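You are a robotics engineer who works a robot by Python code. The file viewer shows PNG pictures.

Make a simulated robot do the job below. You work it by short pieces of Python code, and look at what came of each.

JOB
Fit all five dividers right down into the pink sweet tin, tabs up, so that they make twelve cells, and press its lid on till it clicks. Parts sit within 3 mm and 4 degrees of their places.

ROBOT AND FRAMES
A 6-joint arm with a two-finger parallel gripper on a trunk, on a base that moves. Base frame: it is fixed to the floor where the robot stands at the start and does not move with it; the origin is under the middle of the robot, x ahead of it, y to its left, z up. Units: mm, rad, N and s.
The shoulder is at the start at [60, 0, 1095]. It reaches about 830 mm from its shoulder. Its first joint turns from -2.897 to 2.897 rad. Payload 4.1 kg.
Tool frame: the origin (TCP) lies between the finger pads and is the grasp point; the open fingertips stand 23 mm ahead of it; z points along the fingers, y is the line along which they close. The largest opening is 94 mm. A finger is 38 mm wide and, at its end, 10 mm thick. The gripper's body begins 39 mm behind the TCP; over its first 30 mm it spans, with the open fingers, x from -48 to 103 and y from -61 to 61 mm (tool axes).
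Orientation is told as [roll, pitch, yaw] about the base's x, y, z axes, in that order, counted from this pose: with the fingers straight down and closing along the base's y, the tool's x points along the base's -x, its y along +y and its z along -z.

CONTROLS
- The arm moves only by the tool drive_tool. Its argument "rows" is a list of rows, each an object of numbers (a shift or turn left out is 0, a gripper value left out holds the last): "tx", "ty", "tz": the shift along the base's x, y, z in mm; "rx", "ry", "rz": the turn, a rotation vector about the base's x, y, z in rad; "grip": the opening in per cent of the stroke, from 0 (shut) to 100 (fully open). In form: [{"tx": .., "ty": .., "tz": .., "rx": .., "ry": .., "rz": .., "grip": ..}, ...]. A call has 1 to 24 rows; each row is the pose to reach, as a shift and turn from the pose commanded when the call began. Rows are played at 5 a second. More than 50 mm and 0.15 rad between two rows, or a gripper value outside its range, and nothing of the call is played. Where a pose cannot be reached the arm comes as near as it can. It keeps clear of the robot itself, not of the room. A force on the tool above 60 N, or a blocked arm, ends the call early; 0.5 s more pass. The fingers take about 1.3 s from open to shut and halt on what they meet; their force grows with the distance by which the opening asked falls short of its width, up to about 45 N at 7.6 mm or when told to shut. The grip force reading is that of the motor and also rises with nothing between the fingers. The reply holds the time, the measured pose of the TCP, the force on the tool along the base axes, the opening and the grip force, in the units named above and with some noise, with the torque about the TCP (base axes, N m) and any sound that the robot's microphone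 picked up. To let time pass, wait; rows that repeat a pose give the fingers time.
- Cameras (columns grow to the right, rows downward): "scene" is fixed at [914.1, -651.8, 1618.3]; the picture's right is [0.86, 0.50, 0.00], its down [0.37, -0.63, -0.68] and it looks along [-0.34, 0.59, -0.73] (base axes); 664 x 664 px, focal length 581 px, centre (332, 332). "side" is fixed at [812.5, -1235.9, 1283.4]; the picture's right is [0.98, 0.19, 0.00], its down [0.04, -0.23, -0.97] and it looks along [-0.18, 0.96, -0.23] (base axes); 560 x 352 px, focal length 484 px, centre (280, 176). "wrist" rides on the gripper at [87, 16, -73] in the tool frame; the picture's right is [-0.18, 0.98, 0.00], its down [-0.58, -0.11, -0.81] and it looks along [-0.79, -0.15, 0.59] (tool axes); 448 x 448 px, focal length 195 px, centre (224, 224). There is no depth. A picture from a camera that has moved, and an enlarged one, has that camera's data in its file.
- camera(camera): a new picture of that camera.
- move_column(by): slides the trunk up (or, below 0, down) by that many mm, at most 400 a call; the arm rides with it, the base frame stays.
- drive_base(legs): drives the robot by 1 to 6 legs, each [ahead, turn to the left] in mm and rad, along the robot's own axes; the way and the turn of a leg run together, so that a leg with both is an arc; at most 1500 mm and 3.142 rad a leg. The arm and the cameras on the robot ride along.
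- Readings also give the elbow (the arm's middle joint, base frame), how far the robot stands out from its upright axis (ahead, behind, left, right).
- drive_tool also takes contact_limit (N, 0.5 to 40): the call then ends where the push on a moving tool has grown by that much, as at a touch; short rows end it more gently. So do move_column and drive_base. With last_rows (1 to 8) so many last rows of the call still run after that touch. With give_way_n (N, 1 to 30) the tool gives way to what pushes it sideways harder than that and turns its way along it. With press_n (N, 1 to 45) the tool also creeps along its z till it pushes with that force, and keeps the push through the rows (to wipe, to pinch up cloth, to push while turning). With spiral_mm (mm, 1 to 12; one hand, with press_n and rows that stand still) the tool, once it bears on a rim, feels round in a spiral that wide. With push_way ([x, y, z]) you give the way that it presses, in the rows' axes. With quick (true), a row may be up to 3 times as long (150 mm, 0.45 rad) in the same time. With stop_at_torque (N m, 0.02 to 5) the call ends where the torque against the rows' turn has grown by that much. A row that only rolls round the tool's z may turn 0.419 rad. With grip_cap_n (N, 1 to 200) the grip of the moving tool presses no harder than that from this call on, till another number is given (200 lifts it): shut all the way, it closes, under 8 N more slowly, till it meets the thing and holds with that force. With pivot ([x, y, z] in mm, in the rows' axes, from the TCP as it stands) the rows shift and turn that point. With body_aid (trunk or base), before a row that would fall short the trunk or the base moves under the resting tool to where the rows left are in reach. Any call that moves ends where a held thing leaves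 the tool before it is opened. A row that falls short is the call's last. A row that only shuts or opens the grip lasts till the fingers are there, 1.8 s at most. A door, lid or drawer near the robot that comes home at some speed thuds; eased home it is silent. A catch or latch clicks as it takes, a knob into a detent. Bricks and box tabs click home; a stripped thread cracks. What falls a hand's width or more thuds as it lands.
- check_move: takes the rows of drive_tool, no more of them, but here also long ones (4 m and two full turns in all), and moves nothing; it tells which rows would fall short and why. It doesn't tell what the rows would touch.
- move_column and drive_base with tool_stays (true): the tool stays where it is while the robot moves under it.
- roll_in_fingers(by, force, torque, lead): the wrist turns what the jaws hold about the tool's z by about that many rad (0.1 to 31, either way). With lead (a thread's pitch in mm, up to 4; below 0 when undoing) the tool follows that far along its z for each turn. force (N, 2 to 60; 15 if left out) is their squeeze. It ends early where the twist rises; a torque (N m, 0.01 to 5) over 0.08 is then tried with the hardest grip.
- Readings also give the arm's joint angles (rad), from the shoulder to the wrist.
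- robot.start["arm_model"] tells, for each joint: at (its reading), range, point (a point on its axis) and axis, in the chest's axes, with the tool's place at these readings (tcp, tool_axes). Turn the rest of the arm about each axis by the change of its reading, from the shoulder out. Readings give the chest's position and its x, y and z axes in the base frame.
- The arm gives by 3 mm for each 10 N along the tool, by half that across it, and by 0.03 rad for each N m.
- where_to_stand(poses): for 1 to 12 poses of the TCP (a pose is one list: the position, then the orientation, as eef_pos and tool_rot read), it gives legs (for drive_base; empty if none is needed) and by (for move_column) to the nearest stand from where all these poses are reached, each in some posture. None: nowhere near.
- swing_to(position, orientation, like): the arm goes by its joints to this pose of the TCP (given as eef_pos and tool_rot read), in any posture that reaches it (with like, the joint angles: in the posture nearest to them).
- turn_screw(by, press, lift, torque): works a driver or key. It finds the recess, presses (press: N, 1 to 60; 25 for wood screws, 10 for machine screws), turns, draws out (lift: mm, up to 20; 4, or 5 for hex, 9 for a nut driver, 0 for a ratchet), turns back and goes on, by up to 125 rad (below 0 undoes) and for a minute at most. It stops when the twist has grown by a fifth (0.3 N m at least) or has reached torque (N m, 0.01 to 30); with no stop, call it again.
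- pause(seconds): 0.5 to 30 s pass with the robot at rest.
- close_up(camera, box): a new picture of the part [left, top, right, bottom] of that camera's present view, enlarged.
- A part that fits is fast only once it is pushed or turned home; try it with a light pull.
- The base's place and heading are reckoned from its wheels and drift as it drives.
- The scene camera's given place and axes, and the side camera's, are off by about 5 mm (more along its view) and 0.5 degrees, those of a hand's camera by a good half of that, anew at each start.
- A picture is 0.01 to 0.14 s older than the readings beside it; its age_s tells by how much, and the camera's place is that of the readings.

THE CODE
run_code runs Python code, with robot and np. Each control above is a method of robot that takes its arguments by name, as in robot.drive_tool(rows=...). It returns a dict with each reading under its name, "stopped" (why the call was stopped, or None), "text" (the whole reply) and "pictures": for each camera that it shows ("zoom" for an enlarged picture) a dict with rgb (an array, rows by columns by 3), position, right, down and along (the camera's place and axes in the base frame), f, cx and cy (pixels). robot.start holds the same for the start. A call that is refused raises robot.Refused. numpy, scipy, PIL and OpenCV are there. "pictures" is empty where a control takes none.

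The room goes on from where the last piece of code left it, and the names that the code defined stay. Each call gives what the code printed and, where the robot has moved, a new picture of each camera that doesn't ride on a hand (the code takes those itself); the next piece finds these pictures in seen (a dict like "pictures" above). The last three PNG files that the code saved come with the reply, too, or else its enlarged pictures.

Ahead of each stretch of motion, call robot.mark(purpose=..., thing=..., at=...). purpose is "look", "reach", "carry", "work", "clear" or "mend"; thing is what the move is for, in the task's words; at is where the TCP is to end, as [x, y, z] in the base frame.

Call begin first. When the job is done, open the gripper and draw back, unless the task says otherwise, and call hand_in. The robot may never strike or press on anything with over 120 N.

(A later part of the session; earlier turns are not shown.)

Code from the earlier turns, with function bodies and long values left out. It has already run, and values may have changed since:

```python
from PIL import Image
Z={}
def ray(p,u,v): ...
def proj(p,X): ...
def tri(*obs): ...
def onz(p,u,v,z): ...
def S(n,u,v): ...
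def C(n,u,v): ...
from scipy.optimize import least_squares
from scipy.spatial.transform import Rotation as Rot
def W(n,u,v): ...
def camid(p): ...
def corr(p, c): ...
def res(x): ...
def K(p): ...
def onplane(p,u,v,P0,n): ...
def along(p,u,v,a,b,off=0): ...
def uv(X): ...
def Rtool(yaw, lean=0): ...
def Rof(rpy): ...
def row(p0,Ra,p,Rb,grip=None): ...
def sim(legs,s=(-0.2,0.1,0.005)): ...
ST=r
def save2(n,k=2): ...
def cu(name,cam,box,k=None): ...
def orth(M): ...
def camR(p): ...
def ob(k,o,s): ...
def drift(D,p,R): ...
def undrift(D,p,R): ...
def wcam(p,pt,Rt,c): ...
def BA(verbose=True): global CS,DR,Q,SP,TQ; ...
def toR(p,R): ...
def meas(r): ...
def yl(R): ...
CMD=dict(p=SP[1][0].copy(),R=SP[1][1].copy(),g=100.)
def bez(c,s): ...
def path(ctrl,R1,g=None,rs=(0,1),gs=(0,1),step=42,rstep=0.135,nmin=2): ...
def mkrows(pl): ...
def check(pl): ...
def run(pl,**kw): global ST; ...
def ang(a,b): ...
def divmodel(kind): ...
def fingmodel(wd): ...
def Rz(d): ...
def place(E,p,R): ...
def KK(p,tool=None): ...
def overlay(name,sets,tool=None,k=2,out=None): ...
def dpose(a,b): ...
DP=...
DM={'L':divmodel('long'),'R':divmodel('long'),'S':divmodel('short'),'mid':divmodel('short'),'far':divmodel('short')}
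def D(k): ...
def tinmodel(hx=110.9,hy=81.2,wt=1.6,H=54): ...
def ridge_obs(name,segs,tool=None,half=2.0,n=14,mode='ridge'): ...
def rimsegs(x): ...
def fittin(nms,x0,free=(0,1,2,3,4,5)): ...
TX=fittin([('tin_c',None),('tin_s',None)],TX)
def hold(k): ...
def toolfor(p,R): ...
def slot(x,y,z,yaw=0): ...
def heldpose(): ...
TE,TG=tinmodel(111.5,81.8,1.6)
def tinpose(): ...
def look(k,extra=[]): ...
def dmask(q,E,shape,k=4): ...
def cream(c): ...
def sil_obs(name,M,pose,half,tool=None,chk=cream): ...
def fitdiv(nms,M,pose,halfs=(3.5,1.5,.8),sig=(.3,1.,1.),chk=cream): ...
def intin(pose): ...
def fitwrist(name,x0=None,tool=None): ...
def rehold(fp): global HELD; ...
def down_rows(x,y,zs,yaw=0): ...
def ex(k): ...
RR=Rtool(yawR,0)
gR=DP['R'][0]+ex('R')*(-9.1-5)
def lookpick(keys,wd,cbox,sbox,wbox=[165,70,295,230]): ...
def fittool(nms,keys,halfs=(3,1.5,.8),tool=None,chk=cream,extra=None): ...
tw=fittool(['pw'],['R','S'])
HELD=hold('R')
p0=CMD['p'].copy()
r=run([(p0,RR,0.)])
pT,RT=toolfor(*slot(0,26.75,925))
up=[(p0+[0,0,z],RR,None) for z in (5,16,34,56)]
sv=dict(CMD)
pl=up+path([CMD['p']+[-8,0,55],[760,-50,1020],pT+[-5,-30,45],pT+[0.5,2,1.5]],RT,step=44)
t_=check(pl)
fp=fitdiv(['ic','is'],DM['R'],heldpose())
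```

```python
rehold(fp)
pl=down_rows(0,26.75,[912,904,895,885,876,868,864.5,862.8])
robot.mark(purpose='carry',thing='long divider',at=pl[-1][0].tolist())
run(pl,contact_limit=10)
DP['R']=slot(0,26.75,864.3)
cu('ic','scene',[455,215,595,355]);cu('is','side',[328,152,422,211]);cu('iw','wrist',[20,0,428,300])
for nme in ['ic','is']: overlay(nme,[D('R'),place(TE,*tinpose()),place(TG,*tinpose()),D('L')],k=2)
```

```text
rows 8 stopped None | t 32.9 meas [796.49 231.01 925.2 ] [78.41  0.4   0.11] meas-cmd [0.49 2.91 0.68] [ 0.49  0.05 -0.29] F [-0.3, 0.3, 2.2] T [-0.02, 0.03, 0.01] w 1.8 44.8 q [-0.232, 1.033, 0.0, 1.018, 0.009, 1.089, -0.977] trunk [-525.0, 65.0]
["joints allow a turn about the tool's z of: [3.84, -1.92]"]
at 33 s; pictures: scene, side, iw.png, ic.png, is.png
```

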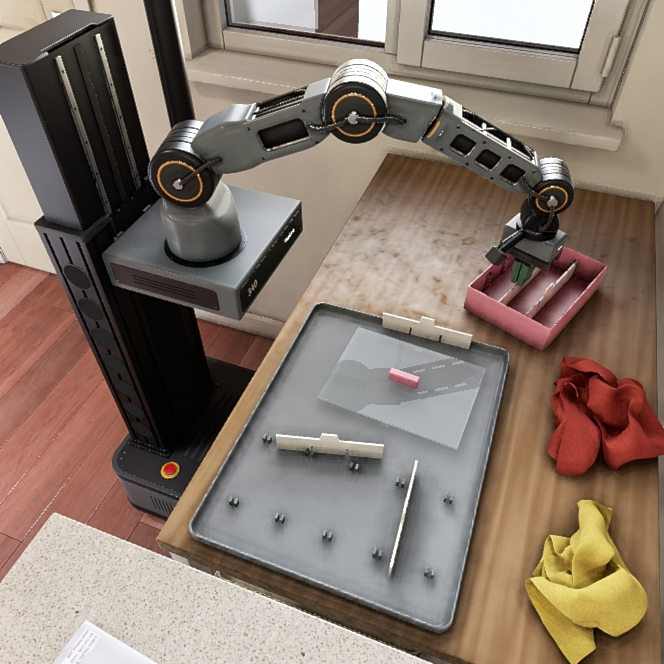

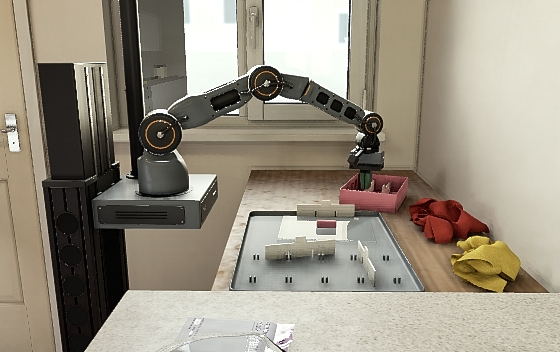

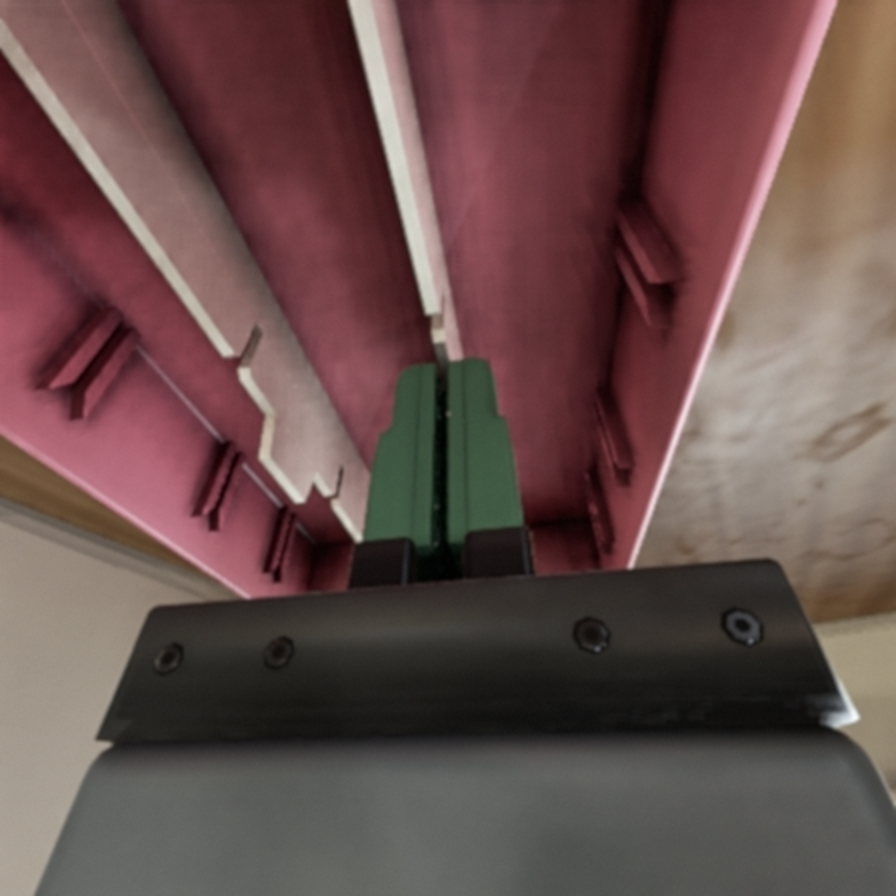

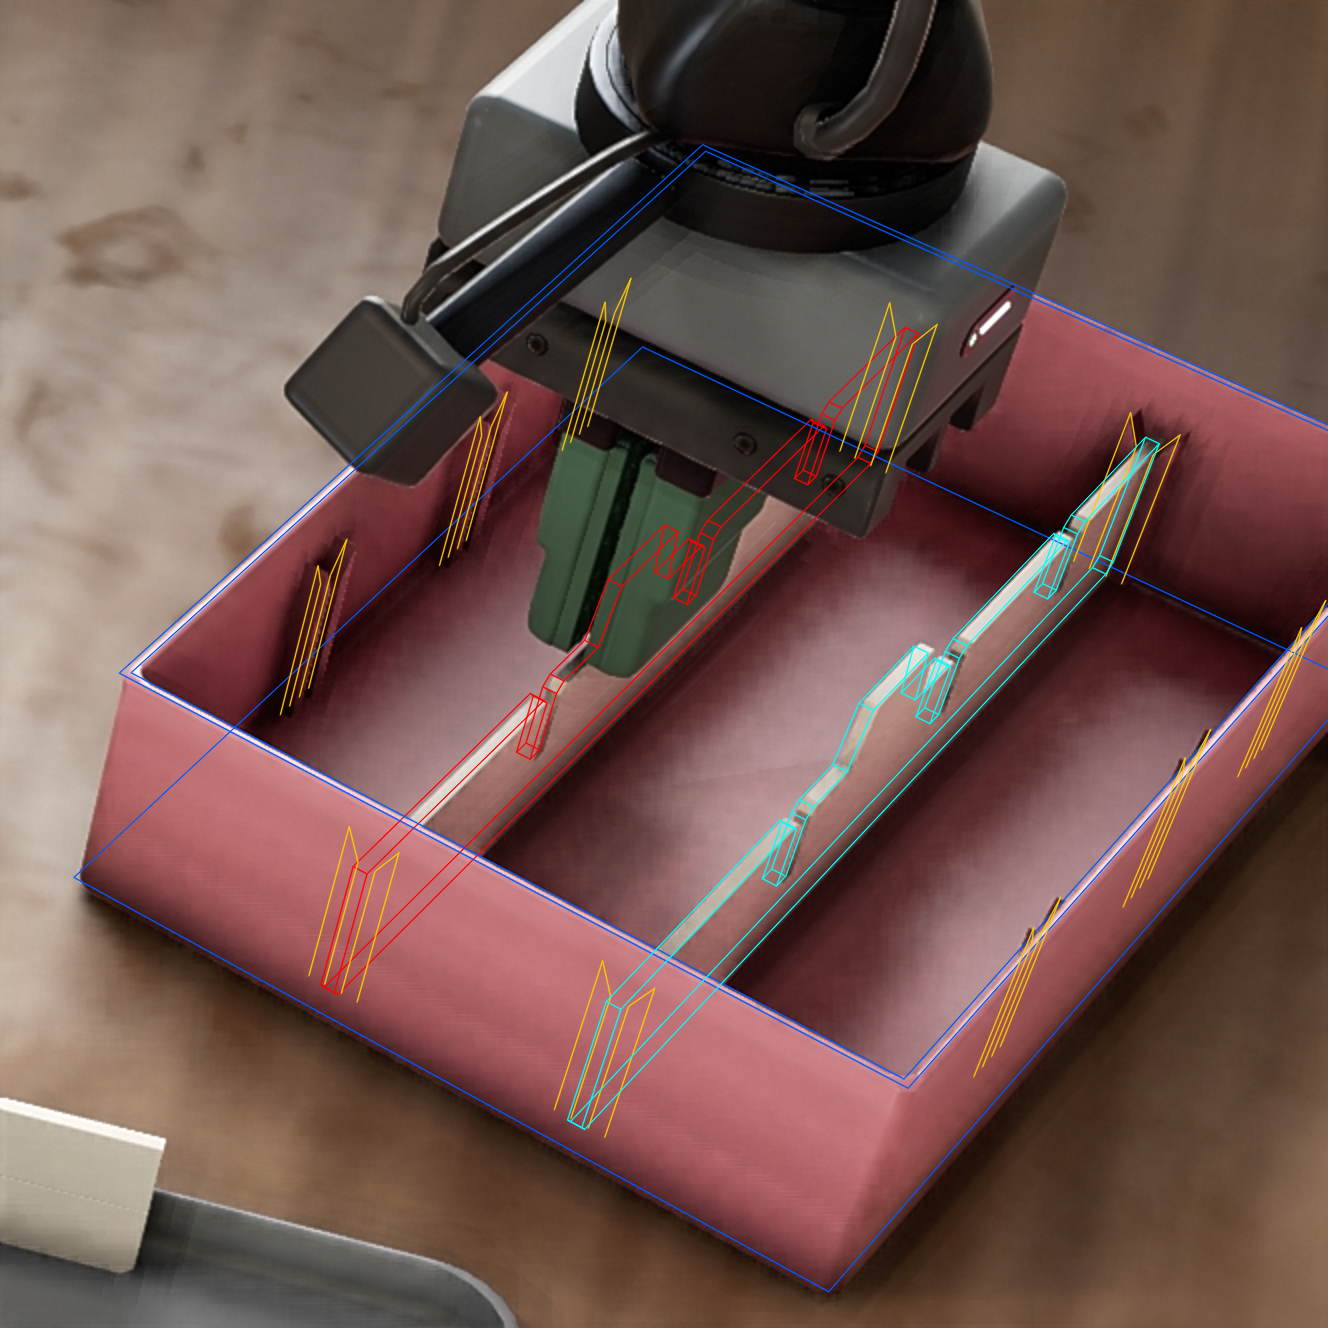

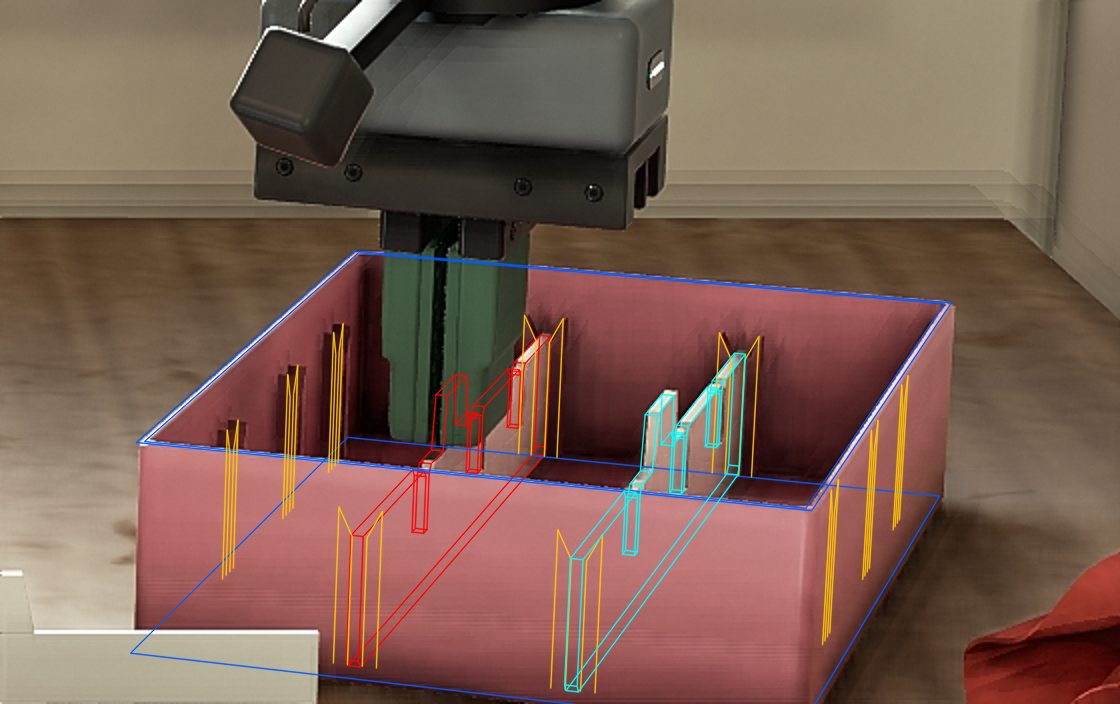

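```python
def graspof(k,yaw,lean,zc=900.5):
    R=Rtool(yaw,lean);c=DP[k][0].copy();c[2]=zc
    return c-(23-10/np.cos(np.radians(lean)))*R[:,2],R
def dyaw(k): e=ex(k);return np.degrees(np.arctan2(e[1],e[0]))
def release_to(pre,R,ctrl,g=24,rise=(6,22,42),rs=(0,.95),thing='divider',nxt='short divider',at=None,gopen=14.):
    p0=CMD['p'].copy()
    robot.mark(purpose='clear',thing=thing,at=(p0+[0,0,rise[-1]]).tolist())
    run([(p0,CMD['R'],gopen)]+[(p0+[0,0,z],CMD['R'],gopen) for z in rise])
    pl=path([CMD['p']+ctrl[0]]+ctrl[1:]+[pre],R,step=44,rstep=.146,rs=rs)
    pl=[(p,R_,(float(g) if i>2 else gopen)) for i,(p,R_,_) in enumerate(pl)]
    t_=check(pl);print(len(pl),t_,min(p[2] for p,_,_ in pl));assert 'every row' in t_
    robot.mark(purpose='reach',thing=nxt,at=list(at))
    return run(pl)
CMD['p']=CMD['p']+[.5,2,1.5]
gS,RS=graspof('S',dyaw('S'),15);print(gS,yl(RS))
preS=gS+[0,0,42]
release_to(preS,RS,[np.array([-15,-15,50]),[740,-50,1020],preS+[-10,10,60]],thing='long divider',at=gS.tolist())
cu('pw','wrist',[130,0,330,220]);cu('pw2','wrist',[120,0,448,300]);cu('ps','side',[320,215,414,274]);cu('pc','scene',[340,450,470,580])
tw=fittool(['pw','pw2'],['S','mid'])
for nme in ['pw2','ps','pc']: overlay(nme,[D('S'),place(fingmodel(ST['gripper_width']),*tw),D('mid')],tw,k=2)
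```

```text
[ 807.86 -293.04  912.72] [-77.13  15.     0.  ]
rows 4 stopped None | t 34.6 meas [797.29 228.81 964.4 ] [78.4  0.4  0. ] meas-cmd [ 0.8  -1.29 -3.62] [ 0.49  0.05 -0.41] F [0.3, -1.4, 0.0] T [0.01, 0.01, 0.0] w 12.5 0.1 q [-0.23, 0.967, 0.0, 1.011, 0.007, 1.159, -0.977] trunk [-525.0, 65.0]
["joints allow a turn about the tool's z of: [3.84, -1.92]"]
22 every row is in reach 954.7162940046486
rows 22 stopped None | t 39.5 meas [ 808.53 -293.28  951.9 ] [-77.1   14.95  -0.22] meas-cmd [ 0.67 -0.23 -2.82] [ 0.03 -0.05 -0.22] F [1.1, 0.1, -0.4] T [-0.01, 0.02, -0.02] w 22.5 0.1 q [0.579, 1.028, 0.0, 0.955, -0.25, 1.016, 1.045] trunk [-525.0, 65.0]
["joints allow a turn about the tool's z of: [1.92, -4.014]"]
tool shift [-0.14 -0.28  0.07] in tool axes [-0.25 -0.19 -0.01] rot [ 0.29  0.18 -0.08] sd [0.16 0.72 0.66 0.17 0.15 0.03] n 210 med 0.04
at 39 s; pictures: scene, side, pw2.png, ps.png, pc.png
```

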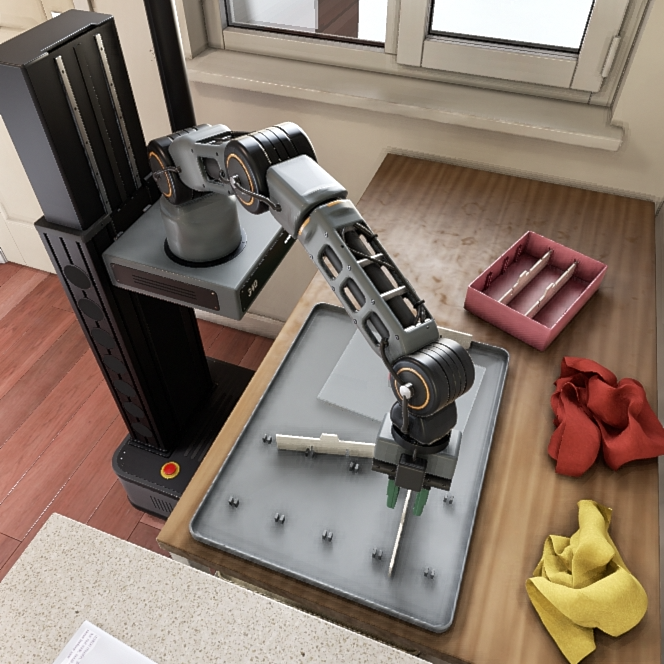

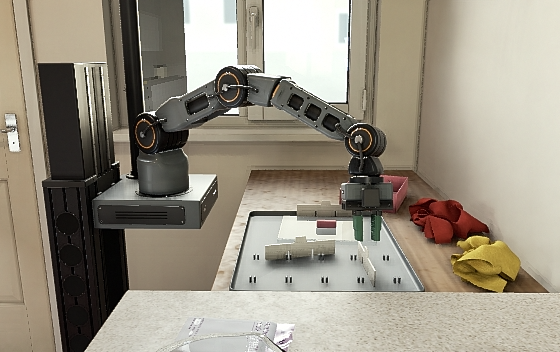

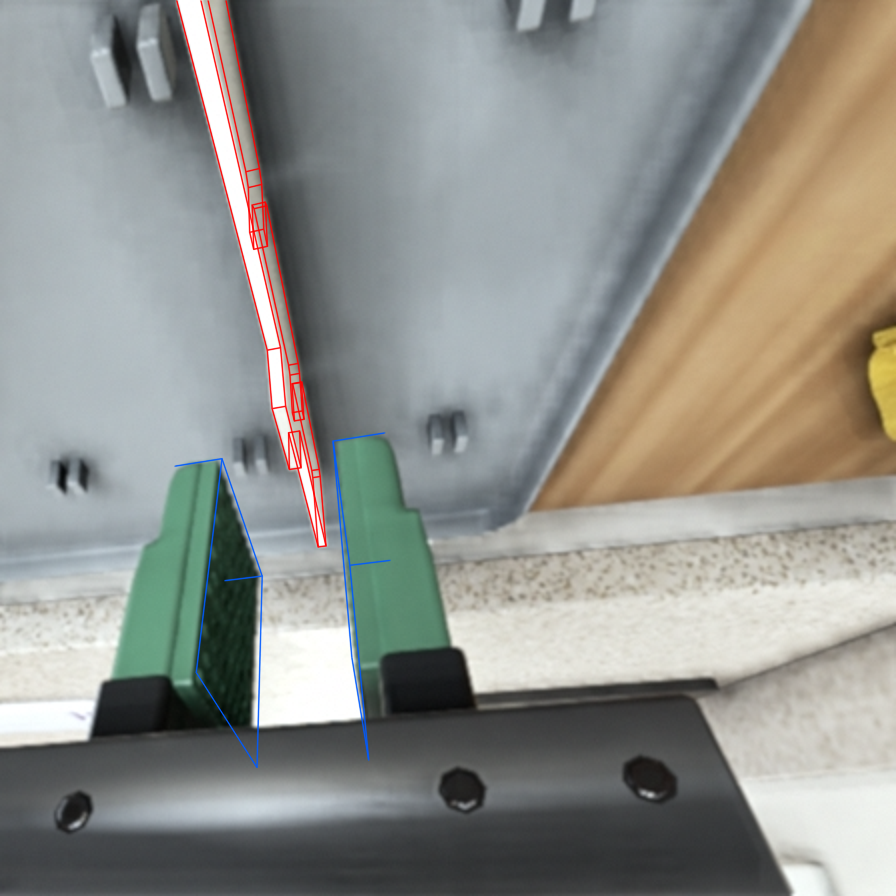

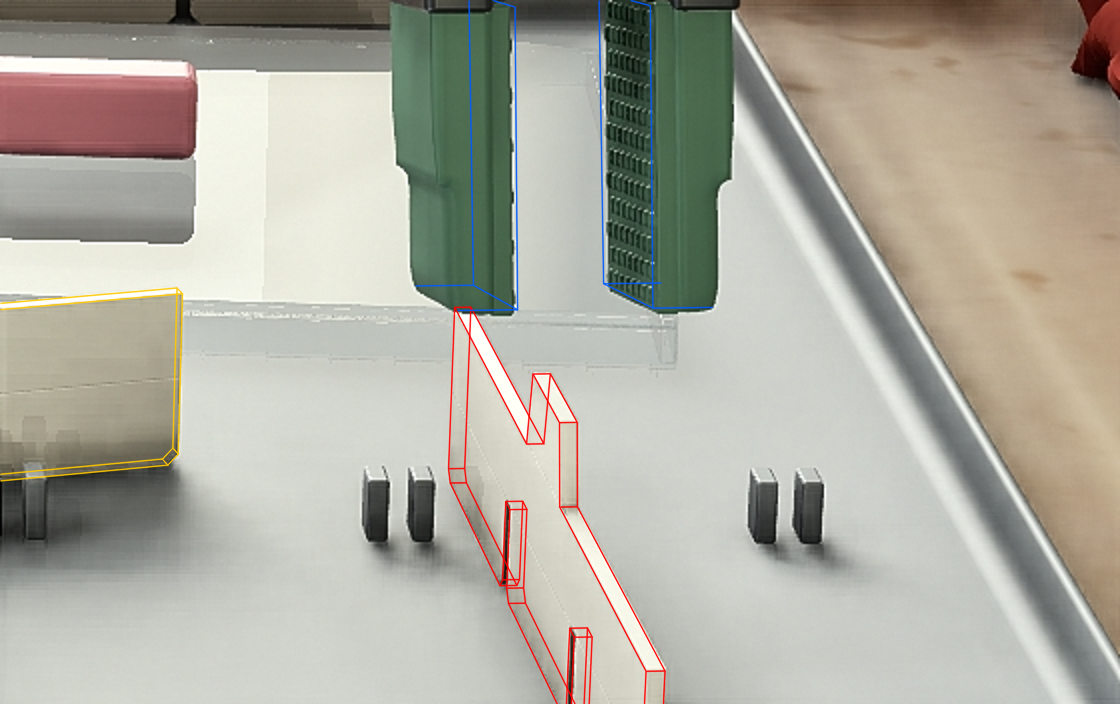

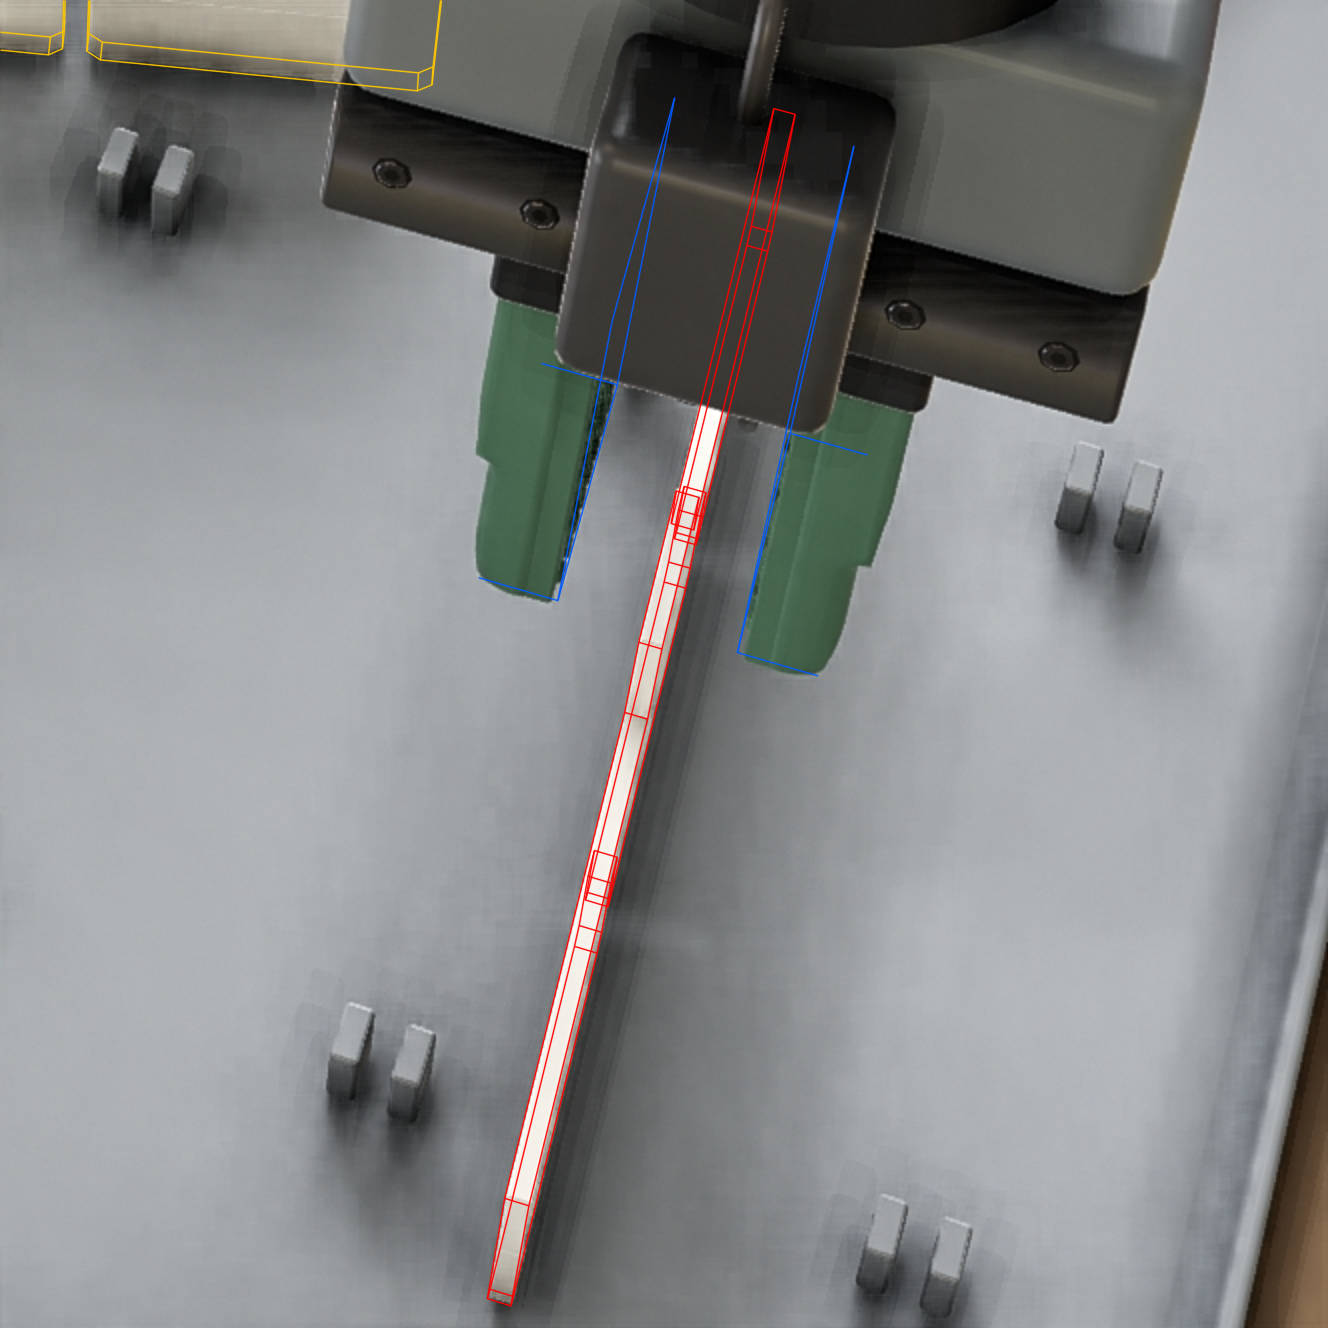

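```python
def pick(k,g,R,thing='short divider'):
    global HELD
    robot.mark(purpose='reach',thing=thing,at=g.tolist())
    pl=path([g],R,g=12,step=18)+[(g,R,0.)]
    r=run(pl);assert r['gripper_width']>1.2 and r['stopped'] is None
    HELD=hold(k)
    cu('h0','wrist',[130,0,330,220],k=1)
    return r
pick('S',gS,RS)
pT,RT=toolfor(*slot(22,0,930,-90));print(pT,yl(RT))
robot.mark(purpose='carry',thing='short divider',at=(pT-[0,0,65]).tolist())
run([(gS+[0,0,z],RS,None) for z in (5,16,34,52,60)])
cu('h1','wrist',[130,0,330,220],k=1)
Image.fromarray(np.hstack([Z['h0']['rgb'],Z['h1']['rgb']])).save('h01.png')
cu('ps','side',[320,215,414,274]);cu('pc','scene',[340,450,470,580])
fp=fitdiv(['ps','pc'],DM['S'],heldpose())
for nme in ['ps','pc']: overlay(nme,[place(DM['S'],*fp)],k=2)
```

```text
rows 5 stopped None | t 41.2 meas [ 808.43 -292.78  908.3 ] [-77.1   14.95  -0.22] meas-cmd [ 0.57  0.27 -4.42] [ 0.03 -0.05 -0.22] F [0.4, 0.0, -0.4] T [-0.02, -0.02, 0.02] w 2.1 44.6 q [0.578, 1.094, 0.0, 0.963, -0.262, 0.944, 1.07] trunk [-525.0, 65.0]
["joints allow a turn about the tool's z of: [1.92, -4.014]"]
[826.16 259.17 977.25] [-11.67  15.     0.  ]
rows 5 stopped None | t 42.5 meas [ 808.13 -292.58  970.2 ] [-77.1   14.95  -0.22] meas-cmd [ 0.27  0.47 -2.52] [ 0.03 -0.05 -0.22] F [0.3, -0.1, 0.4] T [0.0, -0.02, -0.02] w 2.0 45.6 q [0.579, 1.007, 0.0, 0.941, -0.243, 1.051, 1.035] trunk [-525.0, 65.0]
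["joints allow a turn about the tool's z of: [1.92, -4.014]"]
div shift(local) [ 1.25 -0.38 -1.43] rot [-0.34 -1.54  0.07] grow 0.03 sd [0.39 0.08 0.37 0.18 0.71 0.05] n [6, 83] med 0.02
at 43 s; pictures: scene, side, h01.png, ps.png, pc.png
```

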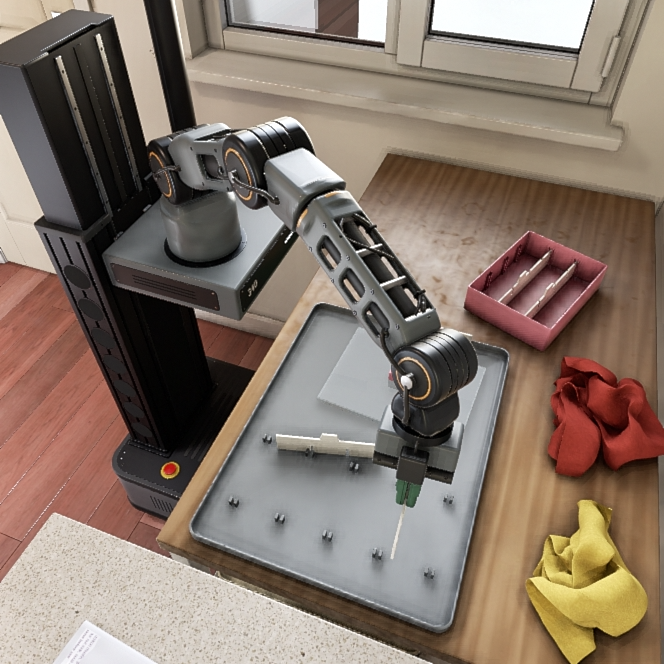

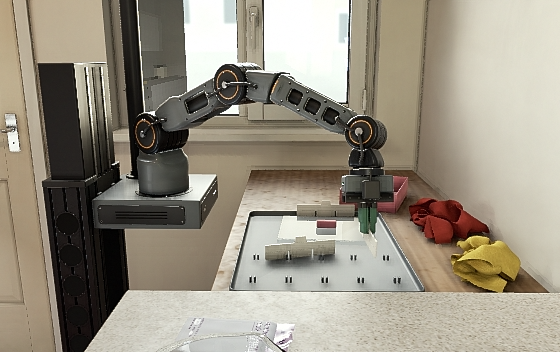

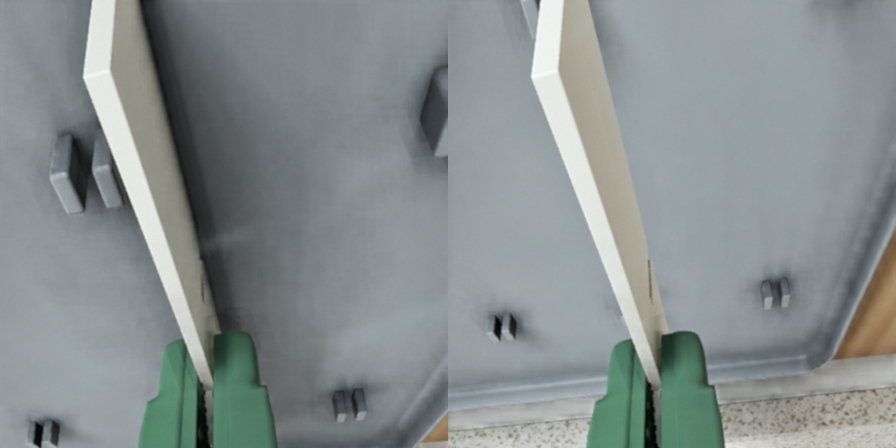

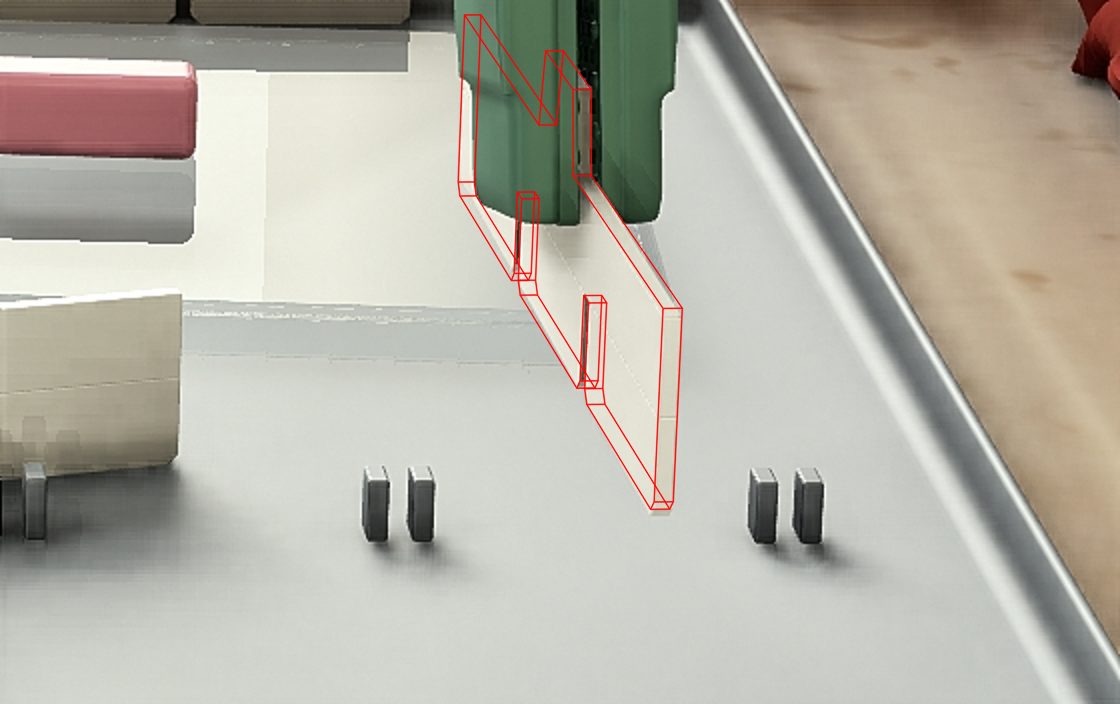

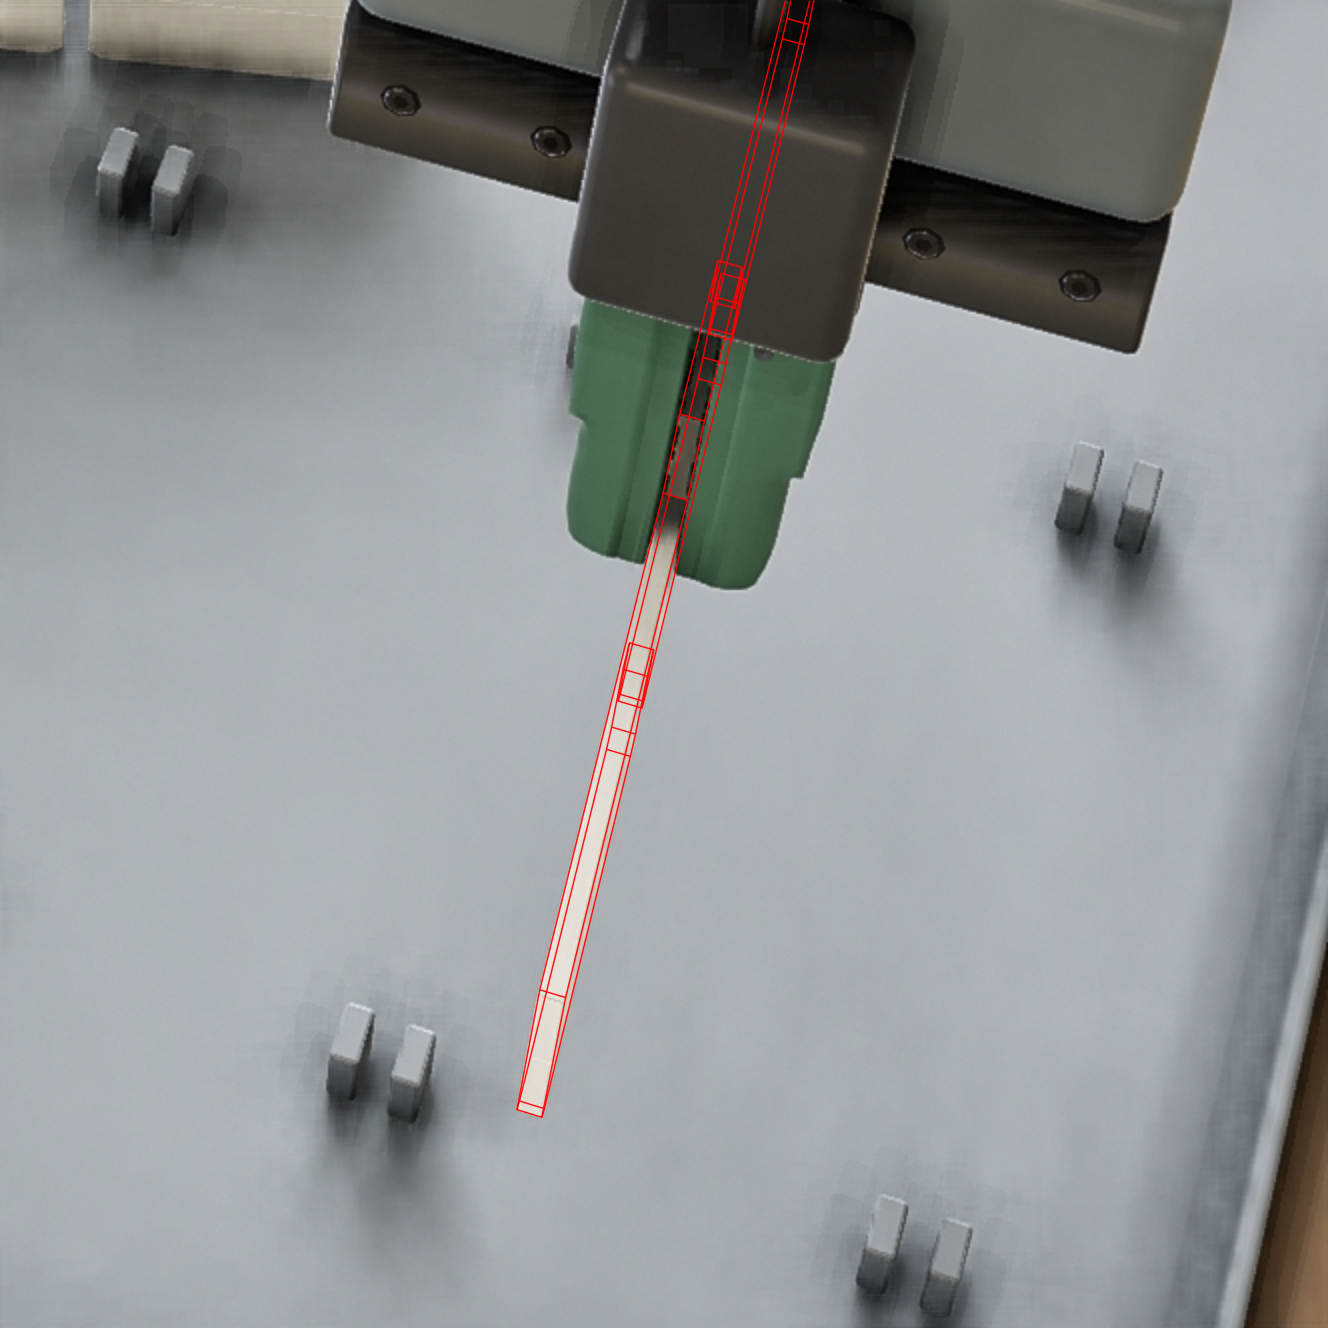

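```python
def carry(pT,RT,ctrl,bias=(0,0,0)):
    pl=path([CMD['p']+ctrl[0]]+ctrl[1:]+[pT+bias],RT,step=44,rstep=.146,rs=(0,.95))
    t_=check(pl);print(len(pl),t_,min(p[2] for p,_,_ in pl));assert 'every row' in t_
    return run(pl)
def lookin(k,placed):
    global TX
    cu('ic','scene',[462,205,612,355]);cu('is','side',[328,152,422,211]);cu('h2','wrist',[130,0,330,220],k=1)
    TX=fittin([('ic',None),('is',None)],TX,free=(0,1,2))
    fp=fitdiv(['ic','is'],DM[k],heldpose(),halfs=(4,2,.8));print(intin(fp))
    Image.fromarray(np.hstack([Z['h0']['rgb'],Z['h2']['rgb']])).save('h02.png')
    for nme in ['ic','is']: overlay(nme,[place(DM[k],*fp),place(TE,*tinpose()),place(TG,*tinpose()),np.concatenate([D(j) for j in placed])],k=2)
    return fp
carry(pT,RT,[np.array([-15,10,40]),[770,-30,1010],pT+[-10,-30,35]],bias=(0.5,2,1.5))
fp=lookin('S',['L','R'])
```

```text
15 every row is in reach 978.7505032032747
rows 15 stopped None | t 46.0 meas [828.24 261.95 974.9 ] [-11.75  14.95  -0.33] meas-cmd [ 1.59  0.78 -3.85] [-0.08 -0.05 -0.33] F [-0.1, -0.1, -0.9] T [-0.03, -0.01, 0.01] w 2.0 45.4 q [-0.304, 0.99, 0.0, 0.958, -0.195, 1.0, 0.759] trunk [-525.0, 65.0]
["joints allow a turn about the tool's z of: [2.269, -3.665]"]
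tin [825.29 236.67  78.36 110.73  80.99 916.64] n 81 [23  8 23 27] rms 0.11
div shift(local) [ 2.15 -3.57  0.04] rot [-0.77  0.01  0.01] grow 0.05 sd [0.04 0.07 0.03 0.18 0.03 0.06] n [119, 94] med 0.06
(array([ 20.7 ,  -1.82, 931.54]), array([-90.02,   0.01,  -0.77]))
at 46 s; pictures: scene, side, h02.png, ic.png, is.png
```

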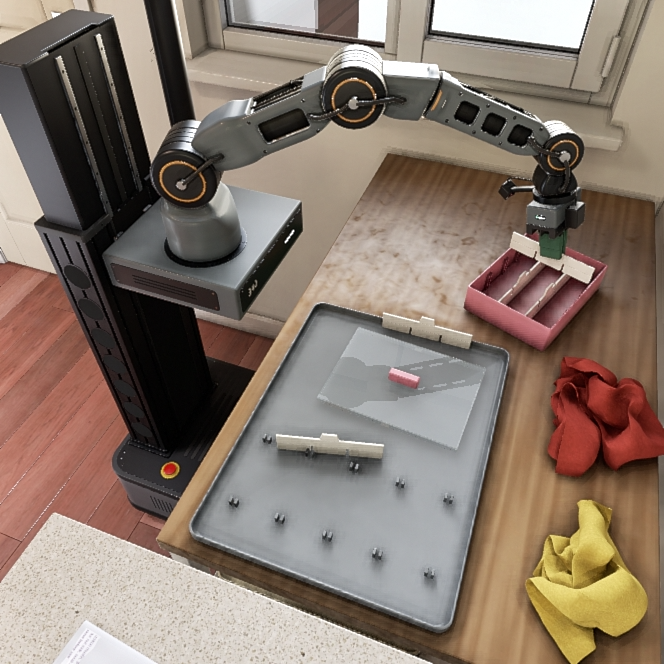

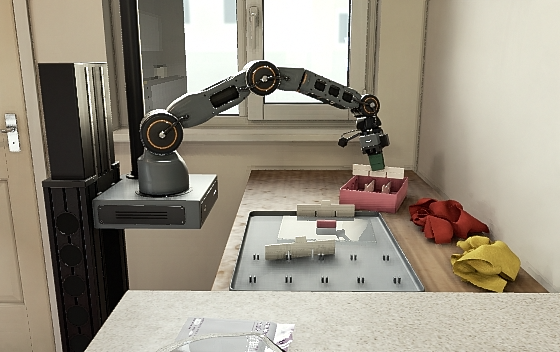

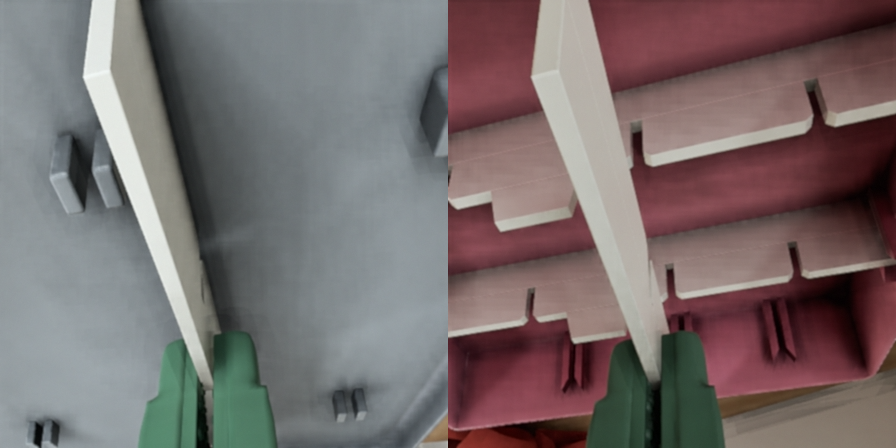

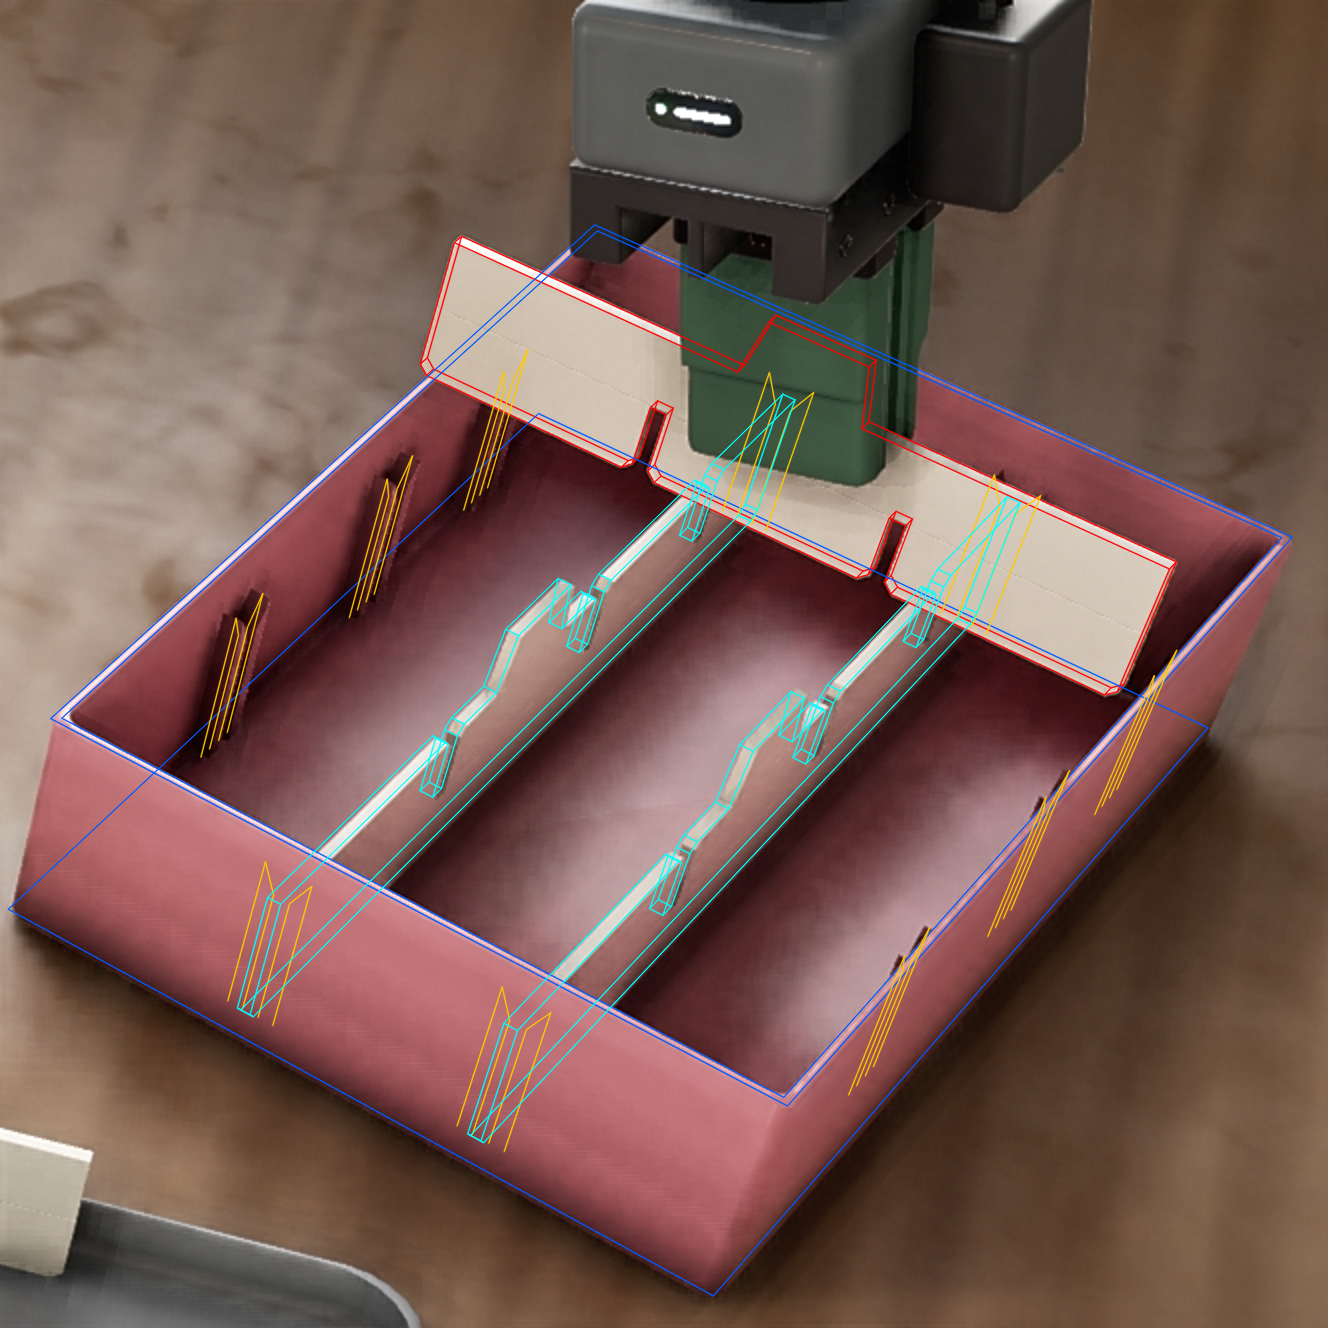

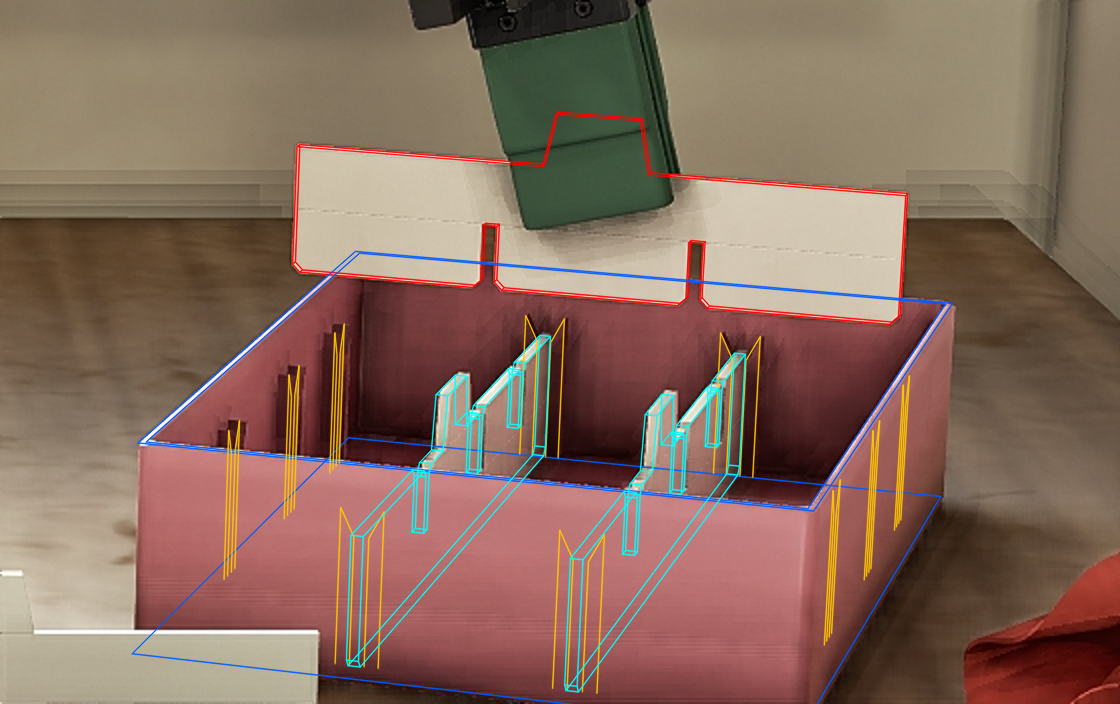

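```python
fp=(fp[0],fp[1]@Rot.from_euler('x',0.2,degrees=True).as_matrix())
rehold(fp)
def insert(k,x,placed,zs=(926,919,911,903,895,886,877,869,864.5,862.6)):
    pl=down_rows(x,0,zs,-90)
    robot.mark(purpose='carry',thing='short divider',at=pl[-1][0].tolist())
    r=run(pl,contact_limit=10)
    DP[k]=slot(x,0,864.3,-90)
    cu('ic','scene',[462,205,612,355]);cu('is','side',[328,152,422,211]);cu('h2','wrist',[130,0,330,220],k=1)
    Image.fromarray(np.hstack([Z['h0']['rgb'],Z['h2']['rgb']])).save('h02.png')
    for nme in ['ic','is']: overlay(nme,[D(k),place(TE,*tinpose()),place(TG,*tinpose())[:0],np.concatenate([D(j) for j in placed])],k=2)
    return r
DP['L']=slot(0,-26.75,864.3);DP['R']=slot(0,26.75,864.3)
insert('S',22,['L','R']);
```

```text
rows 10 stopped None | t 49.1 meas [826.54 263.05 909.4 ] [-11.46  15.01   0.33] meas-cmd [ 1.51  0.7  -0.44] [ 0.19  0.   -0.24] F [1.2, -1.9, 4.9] T [-0.05, 0.13, 0.04] w 2.0 44.9 q [-0.305, 1.08, 0.0, 0.991, -0.206, 0.869, 0.787] trunk [-525.0, 65.0]
["joints allow a turn about the tool's z of: [2.094, -3.665]"]
at 49 s; pictures: scene, side, h02.png, ic.png, is.png
```

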